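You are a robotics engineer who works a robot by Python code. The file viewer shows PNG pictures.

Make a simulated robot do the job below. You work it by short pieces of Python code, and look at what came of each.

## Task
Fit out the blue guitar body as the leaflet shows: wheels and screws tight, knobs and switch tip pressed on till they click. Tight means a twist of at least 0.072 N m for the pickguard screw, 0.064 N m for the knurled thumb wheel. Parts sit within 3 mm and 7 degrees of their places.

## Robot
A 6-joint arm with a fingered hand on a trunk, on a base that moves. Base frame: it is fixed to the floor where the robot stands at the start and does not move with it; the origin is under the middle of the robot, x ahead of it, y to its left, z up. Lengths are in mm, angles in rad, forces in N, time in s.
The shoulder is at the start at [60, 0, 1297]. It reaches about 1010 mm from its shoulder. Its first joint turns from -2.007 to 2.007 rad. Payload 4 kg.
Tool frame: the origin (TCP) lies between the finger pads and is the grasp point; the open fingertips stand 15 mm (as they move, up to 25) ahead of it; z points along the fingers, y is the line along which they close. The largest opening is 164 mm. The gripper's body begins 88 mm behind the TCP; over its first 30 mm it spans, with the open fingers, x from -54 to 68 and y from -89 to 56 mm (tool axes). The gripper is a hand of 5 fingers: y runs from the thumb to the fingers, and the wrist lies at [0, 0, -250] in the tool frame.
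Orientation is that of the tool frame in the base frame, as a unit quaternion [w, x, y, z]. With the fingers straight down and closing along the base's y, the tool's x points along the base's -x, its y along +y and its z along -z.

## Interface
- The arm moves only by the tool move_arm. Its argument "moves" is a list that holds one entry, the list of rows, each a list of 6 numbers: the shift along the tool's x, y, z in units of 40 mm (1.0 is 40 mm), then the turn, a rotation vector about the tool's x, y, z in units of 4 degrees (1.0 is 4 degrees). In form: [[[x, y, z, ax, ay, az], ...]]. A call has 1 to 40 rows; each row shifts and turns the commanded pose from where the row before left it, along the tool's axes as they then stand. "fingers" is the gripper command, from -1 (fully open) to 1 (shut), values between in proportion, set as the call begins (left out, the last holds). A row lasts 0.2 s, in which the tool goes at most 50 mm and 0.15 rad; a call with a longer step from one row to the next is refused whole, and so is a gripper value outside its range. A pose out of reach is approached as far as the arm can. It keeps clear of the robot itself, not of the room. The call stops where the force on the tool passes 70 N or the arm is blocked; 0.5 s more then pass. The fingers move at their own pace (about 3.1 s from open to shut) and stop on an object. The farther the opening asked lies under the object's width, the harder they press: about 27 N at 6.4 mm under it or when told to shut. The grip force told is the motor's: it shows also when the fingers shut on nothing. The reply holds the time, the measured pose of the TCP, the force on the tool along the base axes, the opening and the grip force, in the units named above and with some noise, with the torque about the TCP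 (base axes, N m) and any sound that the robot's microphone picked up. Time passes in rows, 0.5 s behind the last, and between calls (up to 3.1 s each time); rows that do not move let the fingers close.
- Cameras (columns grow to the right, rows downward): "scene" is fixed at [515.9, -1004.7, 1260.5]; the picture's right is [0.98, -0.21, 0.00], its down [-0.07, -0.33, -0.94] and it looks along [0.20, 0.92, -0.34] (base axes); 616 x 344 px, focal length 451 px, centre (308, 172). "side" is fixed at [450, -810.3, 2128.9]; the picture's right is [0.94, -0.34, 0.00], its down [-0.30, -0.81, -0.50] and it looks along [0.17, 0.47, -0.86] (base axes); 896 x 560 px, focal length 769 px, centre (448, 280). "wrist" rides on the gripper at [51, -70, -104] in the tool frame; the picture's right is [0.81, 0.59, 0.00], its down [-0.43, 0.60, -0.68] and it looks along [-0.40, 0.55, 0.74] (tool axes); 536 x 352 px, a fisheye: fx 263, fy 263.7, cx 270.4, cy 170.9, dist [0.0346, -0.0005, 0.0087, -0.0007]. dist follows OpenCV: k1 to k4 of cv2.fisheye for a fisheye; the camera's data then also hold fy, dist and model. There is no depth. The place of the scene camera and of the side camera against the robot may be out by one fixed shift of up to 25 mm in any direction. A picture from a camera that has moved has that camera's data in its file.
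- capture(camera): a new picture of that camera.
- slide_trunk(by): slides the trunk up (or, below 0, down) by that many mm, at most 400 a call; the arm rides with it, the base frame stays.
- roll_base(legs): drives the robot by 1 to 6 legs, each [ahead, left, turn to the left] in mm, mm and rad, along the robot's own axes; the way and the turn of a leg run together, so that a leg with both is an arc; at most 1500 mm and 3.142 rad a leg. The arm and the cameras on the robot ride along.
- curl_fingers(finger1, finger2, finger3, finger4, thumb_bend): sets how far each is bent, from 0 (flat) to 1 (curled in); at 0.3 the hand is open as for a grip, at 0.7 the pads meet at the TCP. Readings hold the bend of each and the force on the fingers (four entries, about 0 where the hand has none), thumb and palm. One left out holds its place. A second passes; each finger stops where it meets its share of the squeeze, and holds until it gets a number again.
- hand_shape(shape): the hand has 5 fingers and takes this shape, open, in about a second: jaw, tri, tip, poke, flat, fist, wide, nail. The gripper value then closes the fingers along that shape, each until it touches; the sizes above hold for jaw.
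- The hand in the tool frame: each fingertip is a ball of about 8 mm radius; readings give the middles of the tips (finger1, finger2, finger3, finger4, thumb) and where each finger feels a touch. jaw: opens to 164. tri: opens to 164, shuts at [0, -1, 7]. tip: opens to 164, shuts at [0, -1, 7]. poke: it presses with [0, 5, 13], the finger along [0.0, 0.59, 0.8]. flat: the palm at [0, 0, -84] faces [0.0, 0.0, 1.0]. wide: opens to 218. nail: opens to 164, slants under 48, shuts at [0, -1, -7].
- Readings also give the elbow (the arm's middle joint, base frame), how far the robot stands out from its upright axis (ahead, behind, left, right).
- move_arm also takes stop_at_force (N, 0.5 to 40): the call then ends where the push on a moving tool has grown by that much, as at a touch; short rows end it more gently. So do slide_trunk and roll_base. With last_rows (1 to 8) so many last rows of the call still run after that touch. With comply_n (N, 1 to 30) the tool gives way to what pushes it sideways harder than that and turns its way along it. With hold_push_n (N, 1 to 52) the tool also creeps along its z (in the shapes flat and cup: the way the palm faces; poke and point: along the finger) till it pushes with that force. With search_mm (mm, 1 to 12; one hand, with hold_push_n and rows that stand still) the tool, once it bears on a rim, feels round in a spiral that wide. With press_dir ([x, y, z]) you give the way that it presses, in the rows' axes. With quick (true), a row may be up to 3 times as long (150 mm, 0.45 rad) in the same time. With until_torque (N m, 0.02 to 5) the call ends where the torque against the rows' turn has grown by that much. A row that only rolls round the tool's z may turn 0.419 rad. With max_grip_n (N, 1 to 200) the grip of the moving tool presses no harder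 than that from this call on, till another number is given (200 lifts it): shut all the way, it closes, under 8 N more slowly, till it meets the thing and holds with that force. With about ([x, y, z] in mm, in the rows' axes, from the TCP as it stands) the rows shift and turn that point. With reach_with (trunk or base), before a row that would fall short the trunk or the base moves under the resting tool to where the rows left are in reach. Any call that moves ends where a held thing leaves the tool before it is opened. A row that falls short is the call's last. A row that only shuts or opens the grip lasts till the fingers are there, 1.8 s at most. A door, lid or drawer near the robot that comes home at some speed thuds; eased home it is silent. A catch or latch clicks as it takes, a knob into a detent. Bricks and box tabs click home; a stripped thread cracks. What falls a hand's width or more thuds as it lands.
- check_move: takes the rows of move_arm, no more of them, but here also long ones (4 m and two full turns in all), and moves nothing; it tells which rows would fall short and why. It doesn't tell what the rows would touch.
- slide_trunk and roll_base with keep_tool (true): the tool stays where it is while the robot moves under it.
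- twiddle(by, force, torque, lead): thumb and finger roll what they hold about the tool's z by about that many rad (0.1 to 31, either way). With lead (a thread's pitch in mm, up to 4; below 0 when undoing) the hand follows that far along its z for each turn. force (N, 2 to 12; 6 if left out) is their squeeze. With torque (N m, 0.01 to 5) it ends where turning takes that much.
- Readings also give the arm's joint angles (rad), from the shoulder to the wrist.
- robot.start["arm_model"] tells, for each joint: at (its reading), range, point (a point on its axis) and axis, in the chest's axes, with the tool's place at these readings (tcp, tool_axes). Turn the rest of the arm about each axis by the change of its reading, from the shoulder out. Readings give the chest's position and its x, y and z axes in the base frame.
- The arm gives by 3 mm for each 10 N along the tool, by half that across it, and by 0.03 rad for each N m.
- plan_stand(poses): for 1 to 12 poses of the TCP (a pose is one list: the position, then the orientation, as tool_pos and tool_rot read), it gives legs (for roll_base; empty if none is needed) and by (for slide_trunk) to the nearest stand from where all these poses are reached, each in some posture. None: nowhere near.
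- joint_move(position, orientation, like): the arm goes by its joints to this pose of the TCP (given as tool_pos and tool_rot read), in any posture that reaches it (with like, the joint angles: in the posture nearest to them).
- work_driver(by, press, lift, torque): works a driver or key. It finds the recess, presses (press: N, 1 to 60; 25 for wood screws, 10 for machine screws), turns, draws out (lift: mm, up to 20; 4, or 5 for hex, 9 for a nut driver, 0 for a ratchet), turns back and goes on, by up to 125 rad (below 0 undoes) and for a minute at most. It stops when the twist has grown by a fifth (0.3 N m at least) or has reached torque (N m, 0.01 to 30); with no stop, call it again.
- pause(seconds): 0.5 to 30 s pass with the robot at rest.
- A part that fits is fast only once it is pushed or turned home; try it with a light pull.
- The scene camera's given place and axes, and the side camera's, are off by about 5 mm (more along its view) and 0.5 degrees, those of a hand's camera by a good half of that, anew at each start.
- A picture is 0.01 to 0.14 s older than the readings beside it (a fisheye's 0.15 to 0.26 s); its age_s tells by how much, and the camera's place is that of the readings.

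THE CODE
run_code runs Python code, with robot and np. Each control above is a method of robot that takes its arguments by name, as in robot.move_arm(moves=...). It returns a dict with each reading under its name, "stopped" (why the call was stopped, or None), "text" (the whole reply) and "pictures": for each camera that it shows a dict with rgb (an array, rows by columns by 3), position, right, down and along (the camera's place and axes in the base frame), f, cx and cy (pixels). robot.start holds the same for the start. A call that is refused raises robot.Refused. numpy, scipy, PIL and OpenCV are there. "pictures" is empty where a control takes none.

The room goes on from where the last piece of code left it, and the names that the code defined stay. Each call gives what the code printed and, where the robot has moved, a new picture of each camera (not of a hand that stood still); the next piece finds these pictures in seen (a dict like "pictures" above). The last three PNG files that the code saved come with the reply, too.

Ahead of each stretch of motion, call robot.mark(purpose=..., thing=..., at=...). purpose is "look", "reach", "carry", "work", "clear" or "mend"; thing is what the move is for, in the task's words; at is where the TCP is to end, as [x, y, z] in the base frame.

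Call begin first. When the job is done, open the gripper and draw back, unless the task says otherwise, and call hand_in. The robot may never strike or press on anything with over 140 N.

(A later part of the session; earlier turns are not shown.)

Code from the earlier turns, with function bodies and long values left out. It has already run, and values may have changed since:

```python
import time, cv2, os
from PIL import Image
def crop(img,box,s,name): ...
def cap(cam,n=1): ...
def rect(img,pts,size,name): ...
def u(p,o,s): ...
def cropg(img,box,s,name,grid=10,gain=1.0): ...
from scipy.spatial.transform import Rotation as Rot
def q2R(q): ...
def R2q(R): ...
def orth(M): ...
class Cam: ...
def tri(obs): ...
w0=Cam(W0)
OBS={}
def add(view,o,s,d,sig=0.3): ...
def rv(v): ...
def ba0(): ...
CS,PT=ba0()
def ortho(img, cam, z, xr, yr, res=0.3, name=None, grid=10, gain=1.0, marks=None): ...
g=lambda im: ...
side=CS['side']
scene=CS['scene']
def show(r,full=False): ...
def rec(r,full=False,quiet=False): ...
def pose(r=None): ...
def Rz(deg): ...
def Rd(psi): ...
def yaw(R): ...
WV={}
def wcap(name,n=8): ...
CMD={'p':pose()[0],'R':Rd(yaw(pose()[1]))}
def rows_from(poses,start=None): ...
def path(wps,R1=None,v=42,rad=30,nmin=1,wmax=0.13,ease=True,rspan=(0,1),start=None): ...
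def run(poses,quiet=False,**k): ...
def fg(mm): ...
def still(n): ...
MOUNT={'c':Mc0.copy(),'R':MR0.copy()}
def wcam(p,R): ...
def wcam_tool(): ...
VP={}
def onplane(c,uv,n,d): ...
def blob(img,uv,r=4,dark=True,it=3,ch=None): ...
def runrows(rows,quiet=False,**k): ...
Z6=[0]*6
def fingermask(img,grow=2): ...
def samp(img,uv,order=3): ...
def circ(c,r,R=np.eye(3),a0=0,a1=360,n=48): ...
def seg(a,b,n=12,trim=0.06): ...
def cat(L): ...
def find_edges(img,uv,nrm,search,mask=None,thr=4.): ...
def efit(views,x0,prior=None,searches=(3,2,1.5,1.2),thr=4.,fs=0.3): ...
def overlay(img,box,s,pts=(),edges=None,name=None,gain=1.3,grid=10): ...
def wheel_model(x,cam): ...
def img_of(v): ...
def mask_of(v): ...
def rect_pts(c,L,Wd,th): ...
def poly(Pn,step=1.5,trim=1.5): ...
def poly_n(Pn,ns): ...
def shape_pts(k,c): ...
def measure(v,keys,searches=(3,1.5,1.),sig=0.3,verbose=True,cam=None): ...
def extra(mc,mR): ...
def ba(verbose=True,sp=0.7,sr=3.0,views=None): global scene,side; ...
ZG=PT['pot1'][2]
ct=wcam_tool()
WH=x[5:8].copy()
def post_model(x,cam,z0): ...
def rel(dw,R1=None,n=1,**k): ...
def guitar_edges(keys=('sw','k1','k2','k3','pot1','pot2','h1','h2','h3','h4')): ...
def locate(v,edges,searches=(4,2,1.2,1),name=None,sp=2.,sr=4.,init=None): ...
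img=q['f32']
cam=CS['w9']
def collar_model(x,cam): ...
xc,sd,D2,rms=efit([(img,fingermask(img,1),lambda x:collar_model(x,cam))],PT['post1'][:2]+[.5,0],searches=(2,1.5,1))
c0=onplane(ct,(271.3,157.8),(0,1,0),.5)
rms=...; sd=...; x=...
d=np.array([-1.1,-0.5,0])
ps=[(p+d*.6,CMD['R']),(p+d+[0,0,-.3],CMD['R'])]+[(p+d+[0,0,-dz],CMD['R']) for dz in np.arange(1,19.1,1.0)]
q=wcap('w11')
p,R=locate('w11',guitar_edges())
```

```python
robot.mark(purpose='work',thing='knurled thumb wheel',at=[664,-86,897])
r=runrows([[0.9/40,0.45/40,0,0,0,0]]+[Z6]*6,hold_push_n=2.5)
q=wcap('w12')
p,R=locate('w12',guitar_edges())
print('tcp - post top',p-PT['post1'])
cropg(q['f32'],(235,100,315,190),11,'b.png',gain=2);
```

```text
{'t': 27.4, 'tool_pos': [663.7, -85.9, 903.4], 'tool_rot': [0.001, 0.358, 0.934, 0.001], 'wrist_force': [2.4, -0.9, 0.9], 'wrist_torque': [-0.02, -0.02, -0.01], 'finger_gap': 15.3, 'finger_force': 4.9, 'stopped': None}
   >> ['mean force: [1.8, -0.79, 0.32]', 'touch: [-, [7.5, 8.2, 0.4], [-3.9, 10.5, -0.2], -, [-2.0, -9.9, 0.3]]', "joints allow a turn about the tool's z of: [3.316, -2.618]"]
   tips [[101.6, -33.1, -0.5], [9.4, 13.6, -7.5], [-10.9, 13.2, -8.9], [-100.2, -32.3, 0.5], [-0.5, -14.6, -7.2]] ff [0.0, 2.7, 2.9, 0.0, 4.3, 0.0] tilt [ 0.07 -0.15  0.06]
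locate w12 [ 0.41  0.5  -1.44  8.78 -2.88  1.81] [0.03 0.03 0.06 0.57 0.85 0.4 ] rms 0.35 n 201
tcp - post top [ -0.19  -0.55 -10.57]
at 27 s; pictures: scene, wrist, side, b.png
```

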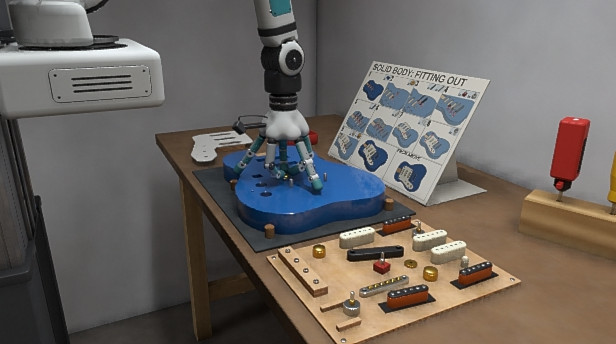

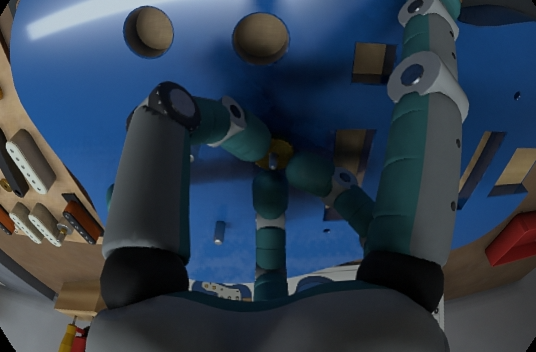

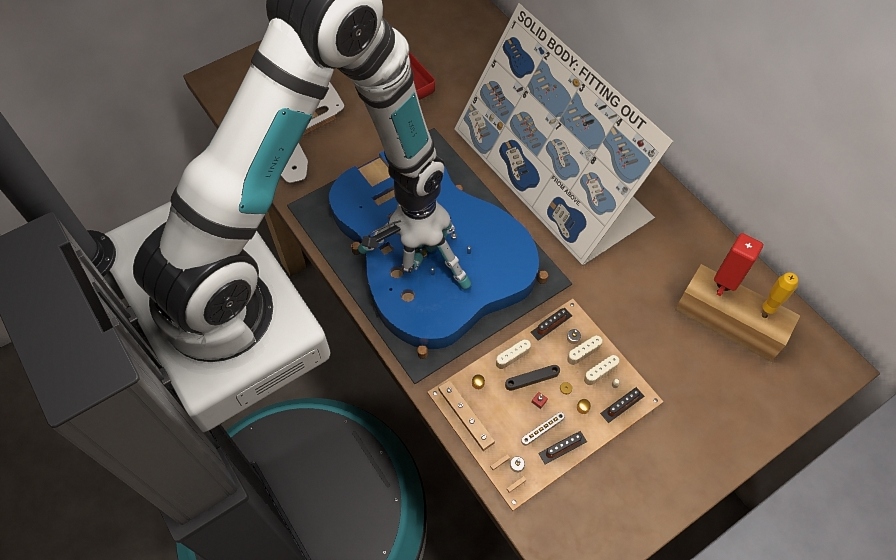

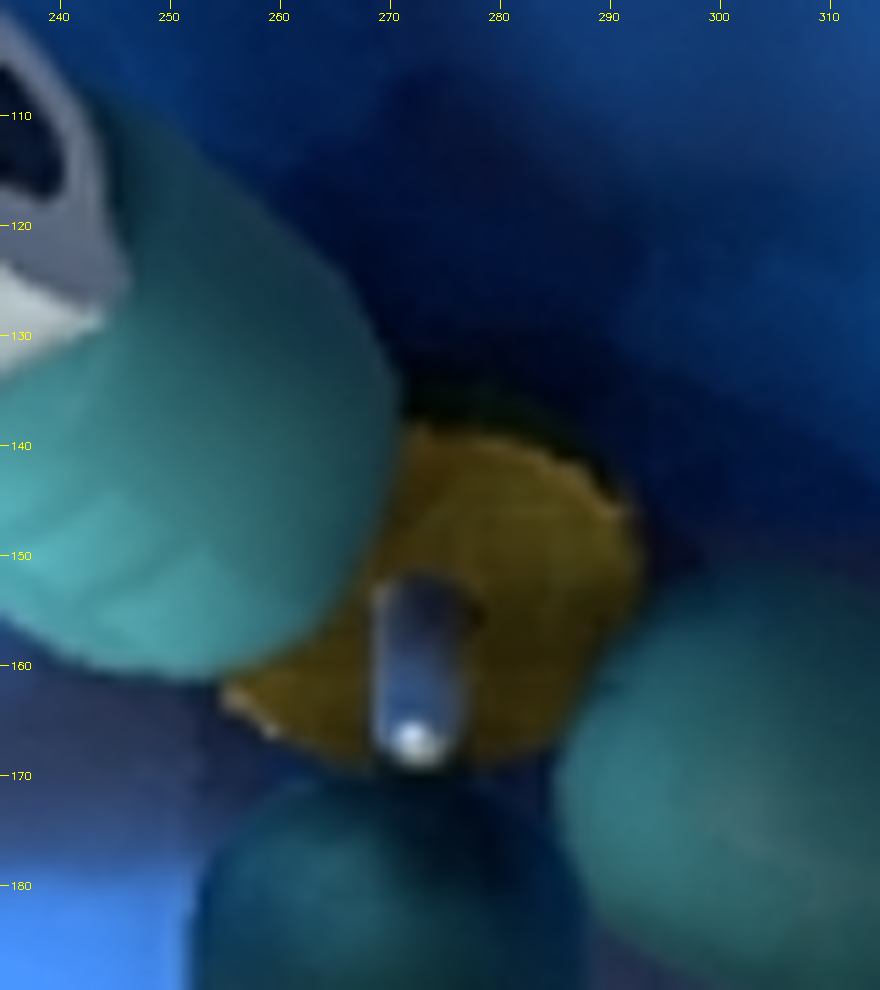

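```python
def wrows(dws):
    R=CMD['R']; return [list(R.T@np.array(d,float)/40)+[0,0,0] for d in dws]
r=runrows(wrows([[0.35,-0.1,-0.5]]+[[0,0,-0.6]]*3+[[0,0,0]]*5),hold_push_n=3)
q=wcap('w13')
p,R=locate('w13',guitar_edges())
print('tcp - post top',p-PT['post1'])
C=cap('scene',4)
Image.fromarray(np.hstack([cropg(q['f32'],(235,110,315,190),9,None,gain=2),cropg(C['f32'],(250,145,322,217),10,None)])).save('b.png')
```

```text
{'t': 29.4, 'tool_pos': [664.3, -85.8, 901.4], 'tool_rot': [0.001, 0.358, 0.934, 0.001], 'wrist_force': [2.7, -1.7, 2.3], 'wrist_torque': [0.04, -0.03, -0.03], 'finger_gap': 17.7, 'finger_force': 5.4, 'stopped': None}
   >> ['mean force: [2.62, -1.32, 2.07]', 'touch: [-, [6.5, 9.1, -1.2], [-5.0, 10.3, -0.3], -, [-2.1, -10.7, -1.0]]', "joints allow a turn about the tool's z of: [3.316, -2.618]"]
   tips [[101.6, -33.1, -0.5], [8.5, 13.0, -7.8], [-10.9, 13.2, -8.9], [-100.2, -32.3, 0.5], [0.1, -14.7, -8.4]] ff [0.1, 3.3, 3.2, 0.0, 4.3, 0.0] tilt [ 0.07 -0.15  0.06]
locate w13 [-0.1   0.57 -0.82  7.93 -4.21  1.62] [0.03 0.03 0.06 0.54 0.81 0.38] rms 0.36 n 204
tcp - post top [ -0.1   -0.38 -11.95]
at 29 s; pictures: scene, wrist, side, b.png
```

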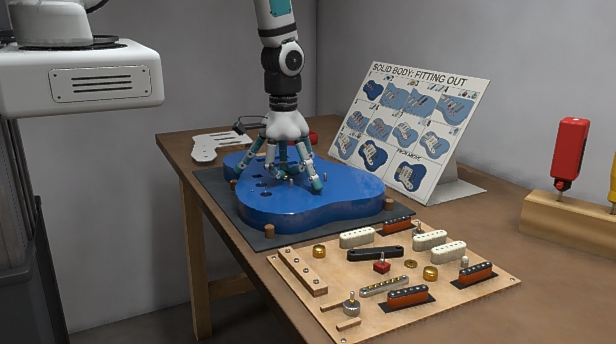

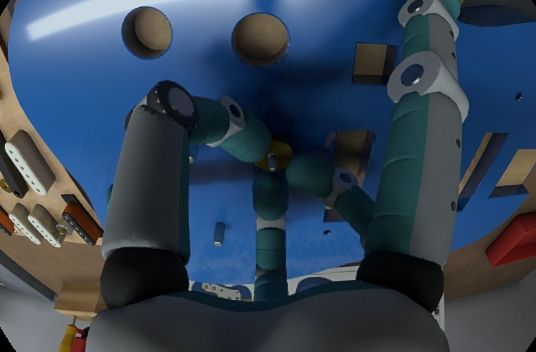

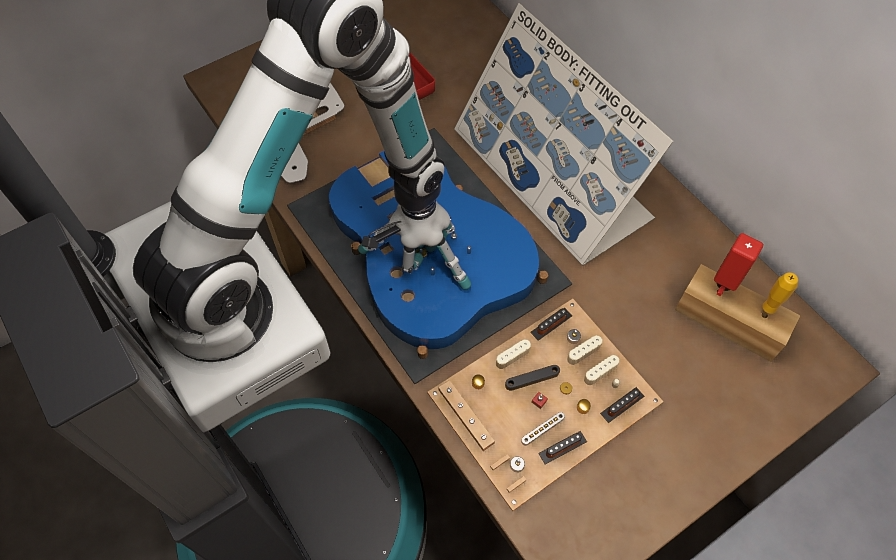

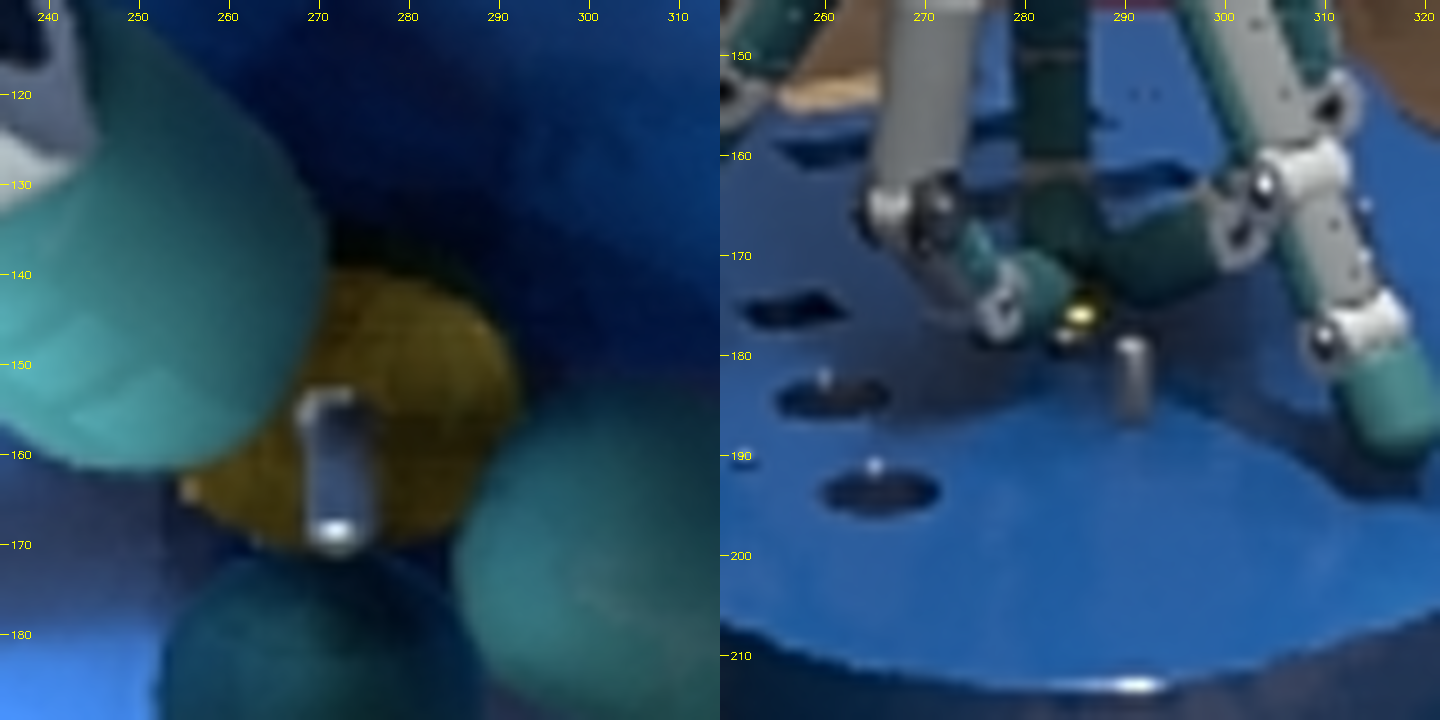

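```python
r=rec(robot.twiddle(by=31,force=7,torque=0.1,lead=0.7),True)
CMD['p']=pose()[0]
q=wcap('w14')
p,R=locate('w14',guitar_edges())
print('tcp - post top',p-PT['post1'])
C=cap('scene',4)
Image.fromarray(np.hstack([cropg(q['f32'],(235,110,315,190),9,None,gain=2),cropg(C['f32'],(250,145,322,217),10,None)])).save('b.png')
```

```text
t: 53.1
tool_pos: [664.7, -84.0, 905.5]
tool_rot: [0.006, 0.966, 0.259, -0.001]
wrist_force: [2.8, -1.4, -0.9]
mean force: [0.75, 0.76, 0.06]
wrist_torque: [-0.02, 0.03, 0.0]
finger_gap: 11.6
finger_force: 4.3
shape: nail
bend: [0.14, 0.72, 0.74, 0.2, 0.62]
finger forces: [0.0, 3.0, 0.1, 0.1, 0.1, 0.0]
fingertips: [[104.7, -33.6, -2.9], [9.2, 11.9, -5.9], [-7.8, 9.8, -9.3], [-97.0, -31.5, 0.9], [0.1, -10.9, -10.0]]
touch: [-, [3.3, 11.1, 1.0], -, -, -]
joint angles: [-0.225, 0.7, 0.0, 2.225, -0.044, 0.22, 1.564]
elbow: [550.2, -140.4, 1542.5]
trunk travel left (down, up): [-825.0, 165.0]
robot x, y, heading: [265.1, -274.8, 0.251]
stands out: [538.0, 309.0, 317.0, 308.0]
chest position: [265.4, -271.7, 1296.8]
chest axes: [[0.969, 0.2469, -0.0017], [-0.2469, 0.969, -0.001], [0.0014, 0.0014, 1.0]]
fingers rolled: 3.264
strokes: 4
stopped: the grip shut on nothing
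locate w14 [ 0.14  0.42 -1.91  5.63 -2.18  0.26] [0.07 0.06 0.15 1.44 1.65 0.54] rms 0.27 n 122
tcp - post top [ 0.54  1.27 -8.95]
at 54 s; pictures: scene, wrist, side, b.png
```

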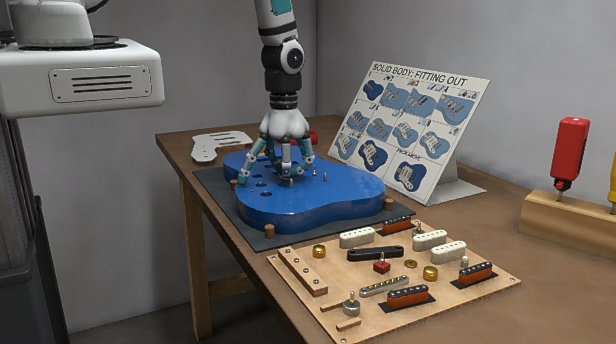

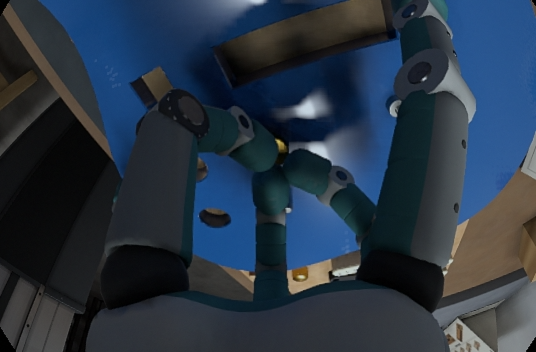

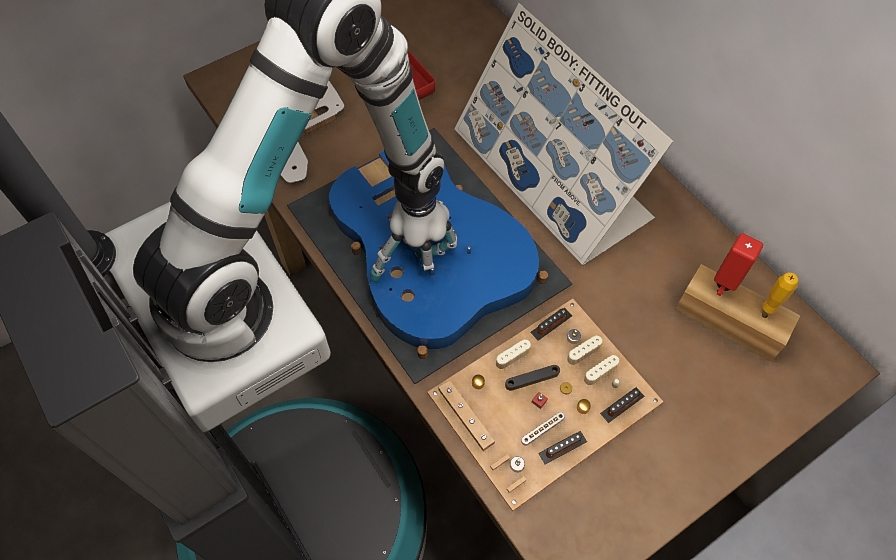

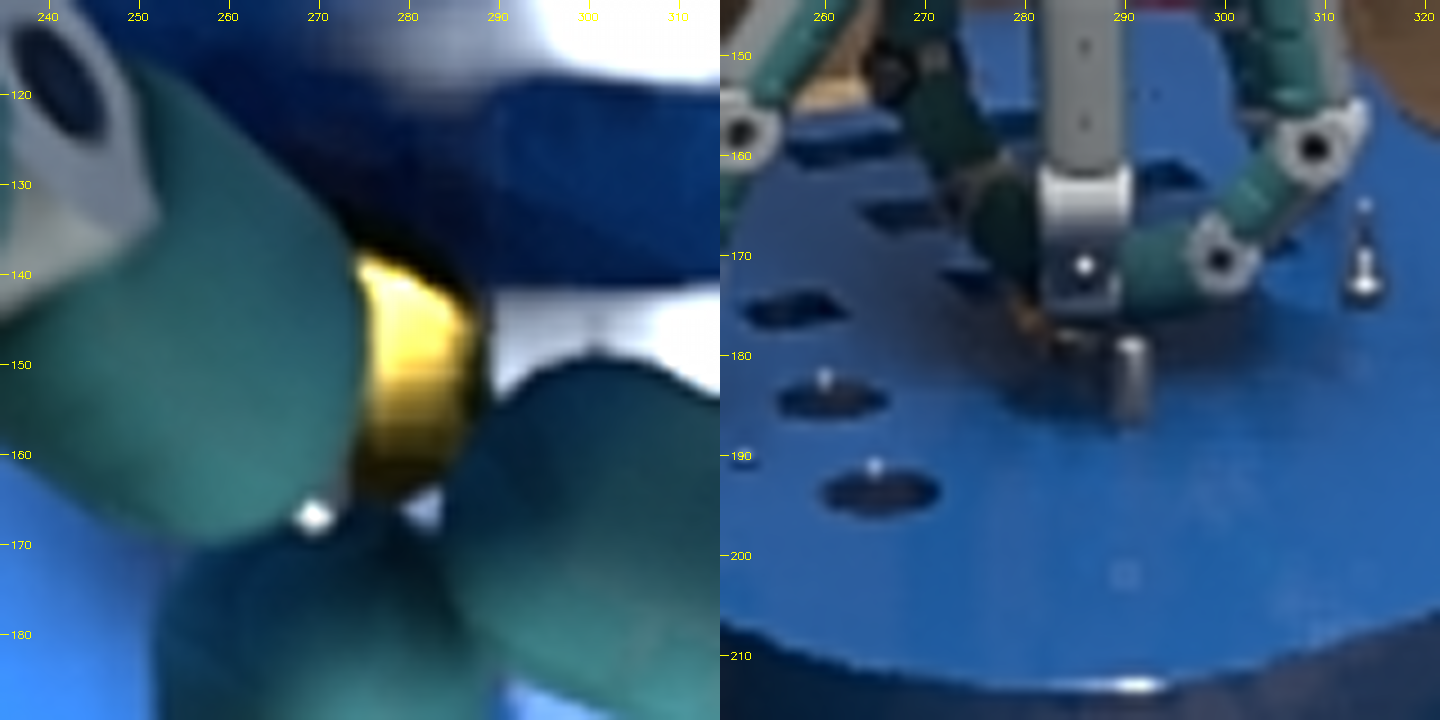

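```python
S=cap('side',6); C=cap('scene',8)
pp=PT['post1']
zs=[889,894.3,898.8,903.3,912.5]
P_=np.array([[pp[0],pp[1],z] for z in zs])
i1=overlay(C['f32'],(262,160,306,195),18,[scene.proj(P_),scene.proj(circ(P_[1],10.7,n=30)[0])],gain=1.6)
i2=overlay(S['f32'],(402,238,437,273),18,[side.proj(P_),side.proj(circ(P_[1],10.7,n=30)[0])],gain=1.6)
Image.fromarray(np.hstack([i1,i2])).save('a.png')
print(yaw(pose()[1]))
```

```text
-149.98057444194768
at 58 s; pictures: a.png
```

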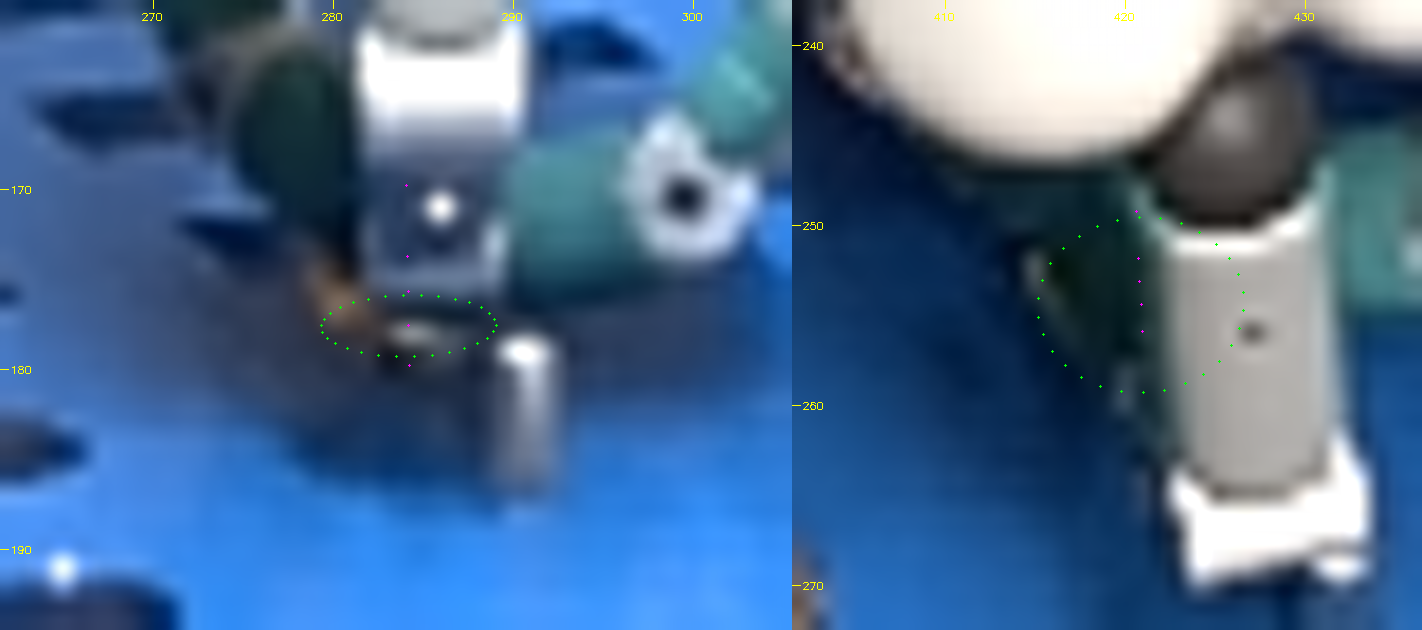

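```python
robot.mark(purpose='mend',thing='knurled thumb wheel',at=[664,-85,935])
CMD['p'],CMD['R']=pose(); CMD['R']=Rd(yaw(CMD['R']))
p=CMD['p'].copy()
ps=still(2)+[(p+[0,0,dz],CMD['R']) for dz in (4,13,24,31)]
r=run(ps,fingers=fg(30))
q=wcap('w15')
r=rec(robot.hand_shape(shape='tip'))
print(r['fingertips'],r['joint angles'])
q=wcap('w16'); C=cap('scene',8); S=cap('side',6)
i1=overlay(C['f32'],(262,160,306,195),18,[scene.proj(P_),scene.proj(circ(P_[1],10.7,n=30)[0])],gain=1.6)
i2=cropg(WV['w16']['f32'],(235,90,305,160),9,None,gain=1.5)
Image.fromarray(np.hstack([i1,i2])).save('a.png')
```

```text
{'t': 60.8, 'tool_pos': [664.5, -84.3, 936.2], 'tool_rot': [0.006, 0.966, 0.259, -0.001], 'wrist_force': [0.0, 0.5, -0.6], 'wrist_torque': [0.02, 0.03, 0.02], 'finger_gap': 30.4, 'finger_force': 0.2, 'stopped': None}
   >> ["joints allow a turn about the tool's z of: [1.396, -4.538]"]
   err [-0.2 -0.3 -0.3] [-0.69 -0.07 -0.  ] tips [[111.2, -36.5, -11.1], [13.4, 18.6, -7.0], [-13.2, 19.7, -7.7], [-111.6, -36.0, -8.9], [-0.1, -22.6, -7.2]] ff [0.0, 0.0, 0.0, 0.1, 0.0, 0.1]
{'t': 61.7, 'tool_pos': [664.2, -83.8, 936.0], 'tool_rot': [0.006, 0.966, 0.259, -0.001], 'wrist_force': [0.0, 0.3, -0.8], 'wrist_torque': [0.0, 0.04, -0.02], 'finger_gap': 157.4, 'finger_force': 0.1, 'stopped': None}
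[[111.2, -36.5, -11.1], [50.8, 70.1, 8.4], [-50.9, 69.6, 7.9], [-111.6, -36.0, -8.9], [0.2, -87.3, 6.4]] [-0.225, 0.609, 0.0, 2.251, -0.035, 0.283, 1.555]
at 62 s; pictures: scene, wrist, side, a.png
```

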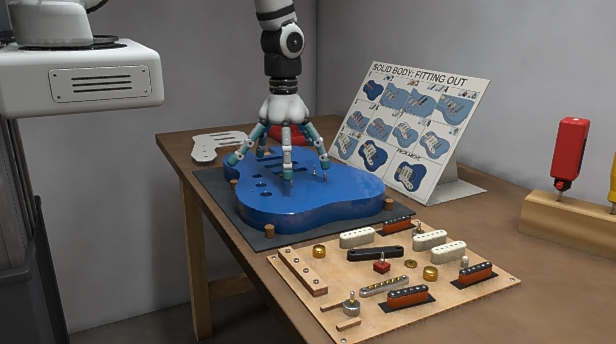

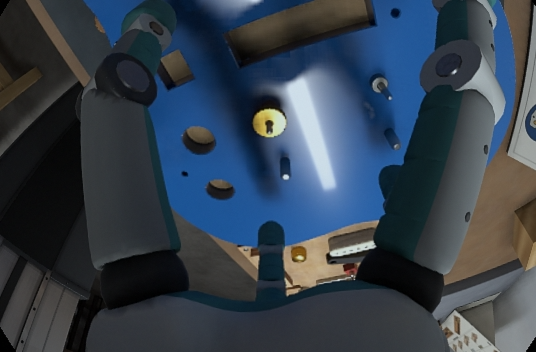

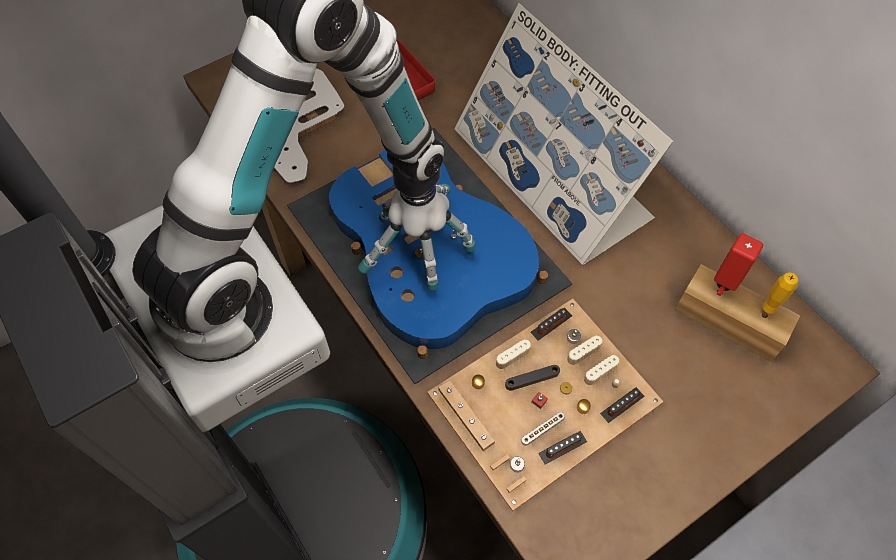

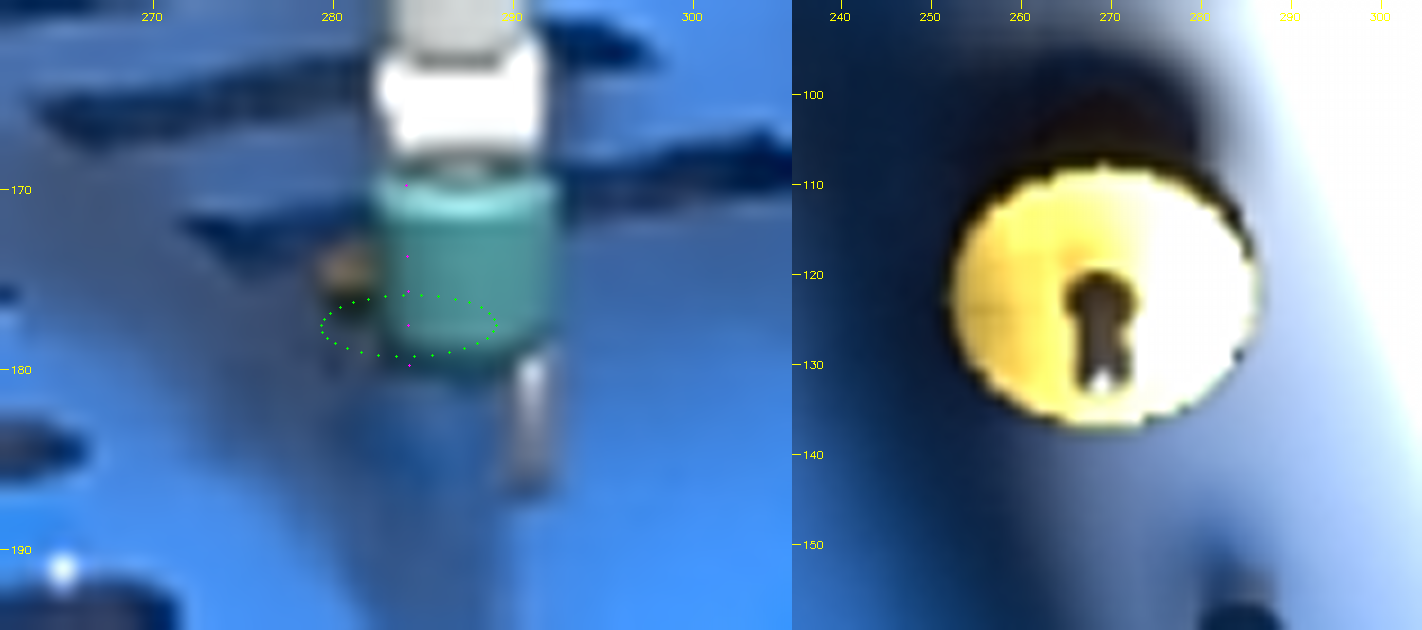

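```python
RK=['sw','k1','k2','k3']; CK=['pot1','pot2','h1','h2','h3','h4']
G={'th':np.radians(14.45),'z':ZG}
for k in RK:
    Q=np.array([PT[k+'_%d'%i] for i in range(4)]); G[k]=np.r_[Q.mean(0)[:2],(21.6,21.6) if k=='sw' else (85.3,23.5)]
for k in CK: G[k]=np.r_[PT[k][:2],12.9 if k[0]=='p' else 2.3]
def gpack(G): return np.r_[G['th'],G['z'],np.concatenate([G[k] for k in RK+CK])]
def gunpack(x):
    G={'th':x[0],'z':x[1]}; i=2
    for k in RK: G[k]=x[i:i+4]; i+=4
    for k in CK: G[k]=x[i:i+3]; i+=3
    return G
def gedges(G,keys=RK+CK):
    L=[]
    for k in keys:
        g=G[k]
        if k in RK: L.append(poly_n(rect_pts([g[0],g[1],G['z']],g[2],g[3],G['th']),(10,10) if k=='sw' else (24,10)))
        else: L.append(circ([g[0],g[1],G['z']],g[2],n=32 if k[0]=='p' else 12))
    return cat(L)
def joint(views,prior_mount=None):
    g0=gpack(G); ng=len(g0); m0=MOUNT['c'].copy(); R0_=MOUNT['R'].copy()
    cache={}
    def ge(x):
        key=x[:ng].tobytes()
        if key not in cache: cache.clear(); cache[key]=gedges(gunpack(x[:ng]))
        return cache[key]
    def mount(x): return m0+x[ng:ng+3],rv(x[ng+3:ng+6]/1000)@R0_
    def camv(x,i):
        v=views[i]; d=x[ng+6+6*i:ng+12+6*i]
        if v in WV:
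            p,R=WV[v]['pose']; p=p+d[:3]; R=rv(d[3:]/1000)@R; mc,mR=mount(x); return w0.copy(c=p+R@mc,R=R@mR),(p,R)
        return CS[v].copy(c=CS[v].c+d[:3]),None
    x0=np.r_[g0,np.zeros(6+6*len(views))]
    for i,v in enumerate(views):
        if v in VP and v in WV:
            p,R=WV[v]['pose']; x0[ng+6+6*i:ng+9+6*i]=VP[v][0]-p; x0[ng+9+6*i:ng+12+6*i]=Rot.from_matrix(VP[v][1]@R.T).as_rotvec()*1000
    V=[]
    for i,v in enumerate(views):
        c=camv(x0,i)[0]; P_,T=ge(x0); d=P_-c.c; uv=c.proj(P_); H,W_=img_of(v).shape[:2]
        keep=(-d[:,2]/np.linalg.norm(d,axis=1)>0.5)&(uv[:,0]>3)&(uv[:,1]>3)&(uv[:,0]<W_-3)&(uv[:,1]<H-3)
        V.append((img_of(v),mask_of(v) if v in WV else None,(lambda x,i=i,keep=keep:(camv(x,i)[0],ge(x)[0][keep],ge(x)[1][keep]))))
    def prior(x):
        mc,mR=mount(x); K=3.
        return np.r_[K*(x[ng+6:].reshape(-1,6)/np.array([.8,.8,.4,2.5,2.5,2.5])).ravel(),K*x[ng:ng+3]/1.0,K*x[ng+3:ng+6]/3,K*extra(mc,mR),(x[2:ng]-g0[2:])/2]
    x,sd,D,rms=efit(V,x0,prior,searches=(2,1.2,1),thr=5)
    mc,mR=mount(x); print('rms',rms,'mount',mc,x[ng+3:ng+6],extra(mc,mR))
    out={}
    for i,v in enumerate(views):
        print(v,x[ng+6+6*i:ng+12+6*i],D[i][1].sum()); out[v]=camv(x,i)
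    return gunpack(x[:ng]),(mc,mR),out
for v in ('w15','w16'): locate(v,gedges(G))
t0=time.time()
G2,M2,out=joint(['side','w0','w8','w9','w10','w11','w13','w14','w15','w16']); print(time.time()-t0)
for k in G2: print(k,G2[k],G2[k]-G[k])
```

```text
locate w15 [-0.24  1.31 -4.1   3.64 -4.19 -2.63] [0.1  0.06 0.11 1.28 1.7  0.62] rms 0.42 n 112
locate w16 [ 0.79  1.28 -2.17 -2.77  1.    0.01] [0.09 0.06 0.11 1.24 1.58 0.61] rms 0.35 n 153
rms 0.2641011603028745 mount [  51.45  -70.54 -108.14] [-0.18  3.12  1.63] [ 0.01  0.06  0.34 -0.12]
side [-0.34 -0.34 -0.06  0.    0.    0.  ] 356
w0 [ 0.34 -0.38  0.01 -0.95 -0.96 -0.76] 250
w8 [-0.09 -0.43  0.19 -0.2   0.35  0.04] 126
w9 [ 0.06  1.39  0.04  1.33 -0.3   0.02] 149
w10 [ 0.45 -0.2  -0.21 -0.16 -0.06  0.02] 146
w11 [0.59 0.1  0.42 1.   0.22 0.36] 155
w13 [-0.47 -0.48  0.38  0.76 -0.51 -0.12] 159
w14 [-0.45 -0.4  -0.28  1.36 -1.1  -1.83] 82
w15 [-0.15  0.79 -0.25  0.24  0.02  0.29] 68
w16 [ 0.17  0.16 -0.24  0.34 -0.12  0.52] 152
22.022870779037476
th 0.2516998256684017 -0.000500251244778871
z 890.1113547312959 1.1581164856240775
sw [607.28 -46.13  21.01  21.2 ] [-0.71 -1.05 -0.59 -0.4 ]
k1 [660.65  74.69  85.03  23.3 ] [-0.56 -1.23 -0.27 -0.2 ]
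k2 [674.08  22.37  85.18  23.32] [-0.5  -1.2  -0.12 -0.18]
k3 [687.51 -29.85  85.09  23.48] [-0.53 -1.1  -0.21 -0.02]
pot1 [ 609.56 -102.66   12.78] [-0.42 -1.15 -0.12]
pot2 [ 613.24 -155.86   13.26] [-0.41 -0.84  0.36]
h1 [590.01  60.7    2.49] [-0.68 -1.54  0.19]
h2 [716.6   97.28   2.18] [-1.04 -1.54 -0.12]
h3 [743.4  -22.61   2.55] [-1.12 -1.9   0.25]
h4 [ 587.54 -133.78    2.64] [-0.7  -1.23  0.34]
at 62 s; pictures: none, as the robot has not moved
```

```python
G=G2; ZG=G['z']; MOUNT['c'],MOUNT['R']=M2; ct=wcam_tool()
for v,(c,vp) in out.items():
    CS[v]=c
    if vp: VP[v]=vp
side=CS['side']
cropg(WV['w16']['f32'],(230,50,430,200),7,'a.png',gain=1.3)
cropg(WV['w8']['f32'],(200,90,300,215),8,'b.png',gain=1.5)
cam=CS['w16']; img=WV['w16']['f32']
x,sd,D,rms=efit([(img,None,lambda x:(cam,)+circ(x[:3],WH[0],n=60))],[664,-85.5,902],searches=(3,1.5,1)); print(x,sd,rms, cam.proj(x))
```

```text
[663.33 -87.23 900.43] [0.05 0.26 0.4 ] 0.16937921617580431 [269.4  123.48]
at 62 s; pictures: a.png, b.png
```

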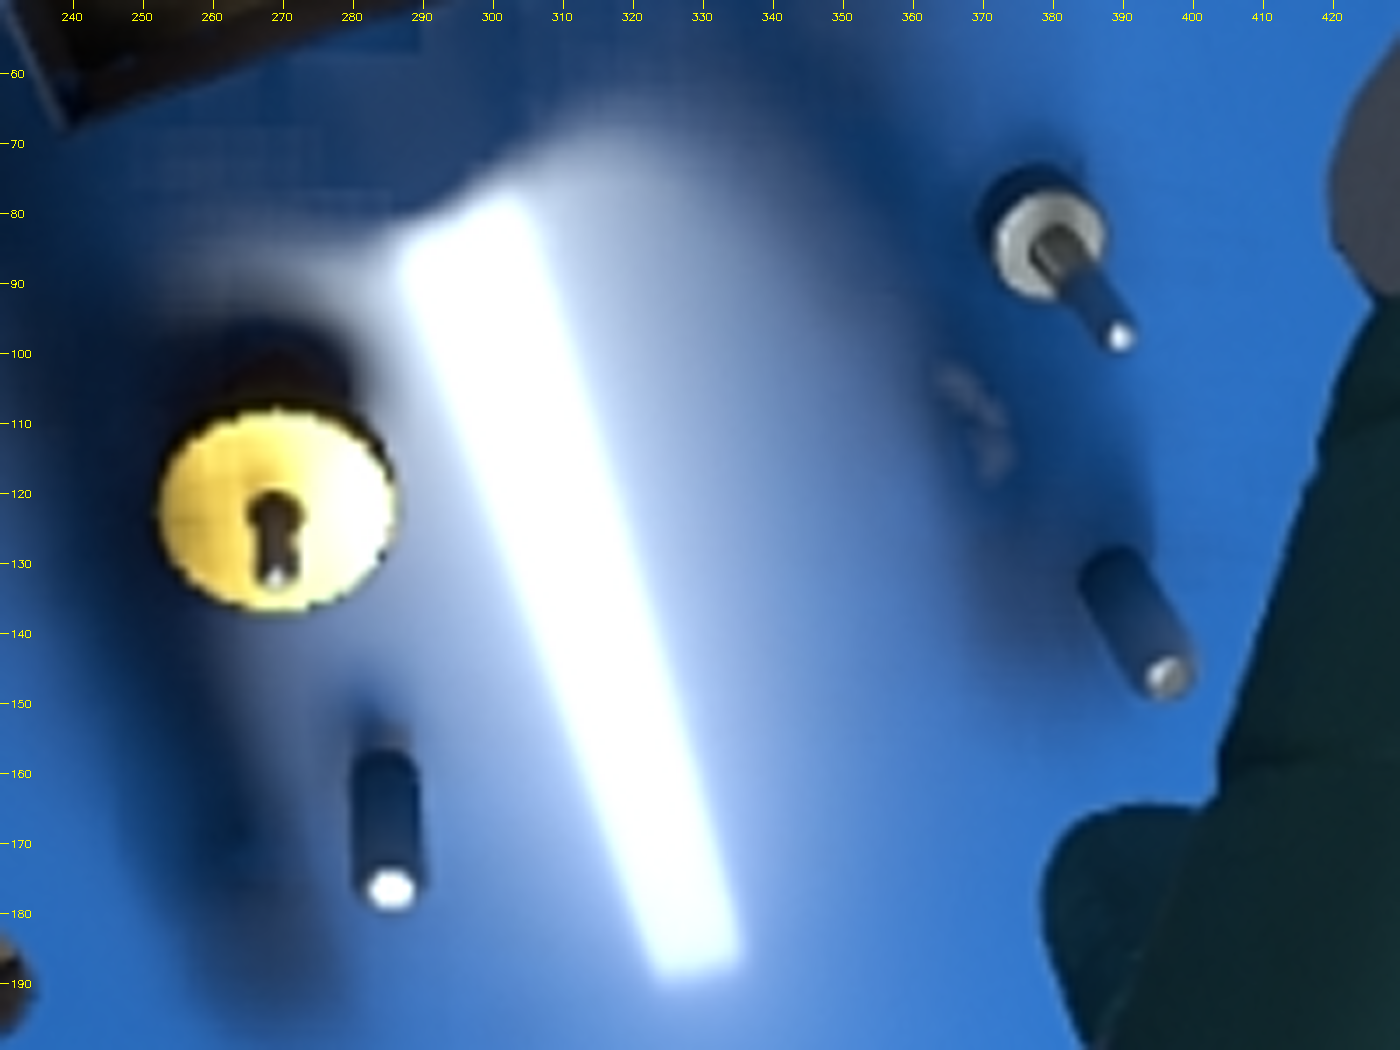

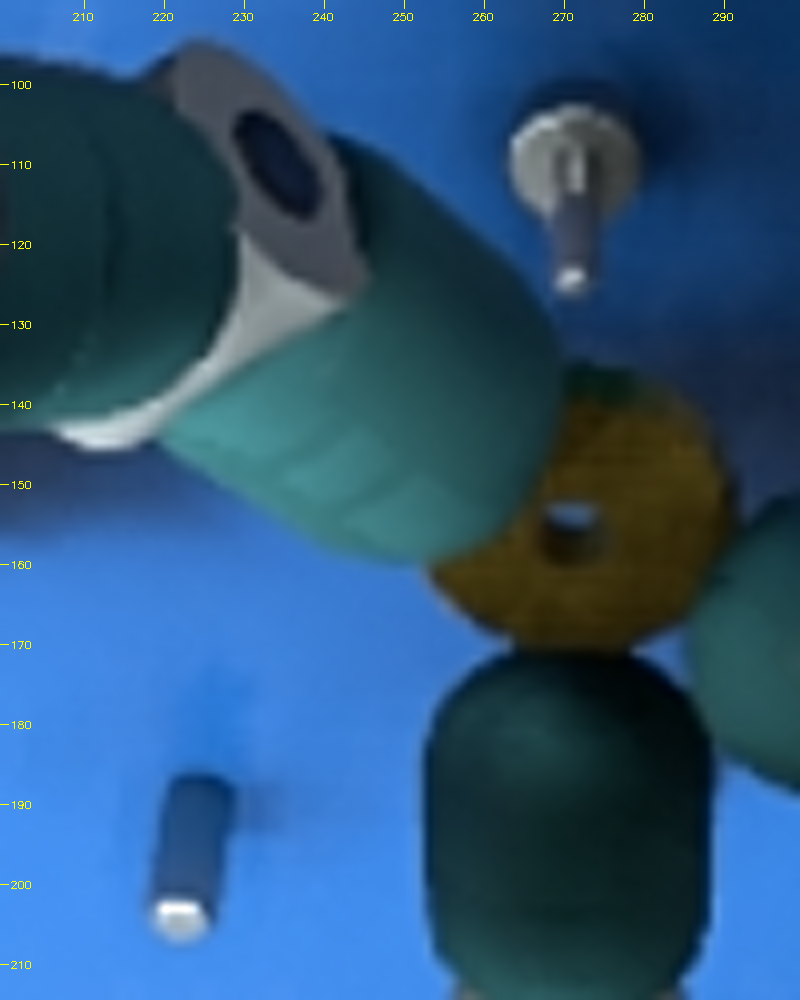

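```python
def U(o,s,p): return np.array([o[0]+p[0]/s,o[1]+p[1]/s])
o16=lambda p:(CS['w16'],U((230,50),7,p)); o8=lambda p:(CS['w8'],U((200,90),8,p))
for k,obs in dict(post1=[o16((276,576)),o8((571,278))],stud2=[o16((1166,677)),o8((181,920))],post2=[o16((1120,336)),(side,OBS['side']['post2'][0]),(scene,OBS['scene']['post2'][0])],stud1=[o16((390,889)),(side,OBS['side']['stud1'][0]),(scene,OBS['scene']['stud1'][0])]).items():
    X=tri(obs); print(k,X,[c.proj(X)-u_ for c,u_ in obs]); PT[k]=X
PT['post2']=CS['w16'].onz(U((230,50),7,(1120,336)),PT['post1'][2]); PT['stud1']=CS['w16'].onz(U((230,50),7,(390,889)),PT['stud2'][2])
print(PT['post2'],PT['stud1'],np.linalg.norm(PT['post2']-PT['post1']),np.linalg.norm(PT['stud2']-PT['stud1']))
for a,b in (('post1','post2'),('stud1','stud2')):
    e=PT[b]-PT[a]; print(np.degrees(np.arctan2(e[1],e[0])))
def zalong(c,uv,xy):
    d=c.ray(uv); t=((np.array(xy)-c.c[:2])@d[:2])/(d[:2]@d[:2]); return c.c+t*d
print('wheel top',zalong(CS['w16'],np.array([269.4,123.3]),PT['post1'][:2]))
print('collar1',zalong(*o8((575,162)),PT['post1'][:2]),'collar2',zalong(*o16((1050,244)),PT['post2'][:2]))
```

```text
post1 [663.66 -85.53 912.98] [array([0.2 , 0.17]), array([ 0.19, -0.18])]
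stud2 [ 749.74 -108.22  908.18] [array([-0.05, -0.05]), array([-0.05,  0.07])]
post2 [735.35 -66.9  913.54] [array([-0.03, -0.05]), array([0.34, 0.16]), array([-0.26, -0.25])]
stud1 [ 670.62 -129.11  907.65] [array([ 0.12, -0.04]), array([-0.06,  0.19]), array([-0.23, -0.18])]
[735.64 -67.24 912.98] [ 670.54 -128.62  908.18] 74.27216555729258 81.78650562066109
14.25664184734627
14.439294741800424
wheel top [663.52 -85.51 902.89]
collar1 [663.59 -85.25 895.77] collar2 [735.68 -67.2  895.37]
at 62 s; pictures: none, as the robot has not moved
```

```python
PT['post1']=np.array([663.6,-85.5,913.1]); PT['post2']=np.array([735.5,-67.05,913.1]); PT['stud1']=np.array([670.5,-128.7,908.1]); PT['stud2']=np.array([749.75,-108.25,908.1])
def sync(v=None):
    CMD['p'],CMD['R']=pose()
    if v: CMD['p']=VP[v][0].copy()
def roll_poses(p,psi0,psi1,step=23.5,dz=0):
    n=int(np.ceil(abs(psi1-psi0)/step)); 
    return [(np.array(p)+[0,0,dz*(i+1)/n],Rd(psi0+(psi1-psi0)*(i+1)/n)) for i in range(n)]
sync('w16')
robot.mark(purpose='reach',thing='knurled thumb wheel',at=[664,-85,907])
p=np.r_[PT['post1'][:2],934]
ps=[(p,Rd(-143))]+roll_poses(p,-143,104)
ps+=[(np.r_[p[:2],z],Rd(104)) for z in (930,922,914,909,907.3,907.3)]
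print(robot.check_move(moves=[rows_from(ps)])['text'])
r=run(ps,fingers=fg(31)); print(r['joint angles'])
q=wcap('w17')
p,R=locate('w17',gedges(G),name='a.png'); print('tcp - post',p-PT['post1'])
C=cap('scene',4)
Image.fromarray(np.hstack([cropg(q['f32'],(220,95,330,205),6.5,None,gain=1.5),cropg(C['f32'],(250,135,322,207),10,None)[:715]])).save('b.png')
```

```text
every row is in reach
fingertips at the last pose, as now bent (base frame): [[725.0, -186.0, 917.0], [607.0, -153.0, 899.0], [582.0, -53.0, 900.0], [671.0, 31.0, 917.0], [749.0, -64.0, 900.0]]
{'t': 65.5, 'tool_pos': [663.1, -85.7, 905.6], 'tool_rot': [-0.001, 0.788, -0.615, -0.002], 'wrist_force': [0.5, 0.3, 0.1], 'wrist_torque': [0.03, -0.01, 0.01], 'finger_gap': 30.6, 'finger_force': 0.0, 'stopped': None}
   >> ["joints allow a turn about the tool's z of: [5.934, 0.0]"]
   err [-0.5 -0.2 -1.7] [0.23 0.11 0.06] tips [[110.9, -36.5, -8.7], [13.8, 19.2, 7.1], [-14.1, 19.2, 6.0], [-110.0, -35.9, -7.6], [-0.6, -22.7, 7.0]] ff [0.0, 0.1, 0.1, 0.1, 0.1, 0.0]
[-0.213, 0.693, 0.0, 2.232, 0.017, 0.215, -2.941]
locate w17 [ 1.18 -0.36  2.35  0.11  0.55 -3.56] [0.1  0.07 0.1  0.71 1.19 0.72] rms 0.28 n 129
tcp - post [ 0.68 -0.56 -5.15]
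at 66 s; pictures: scene, wrist, side, a.png, b.png
```

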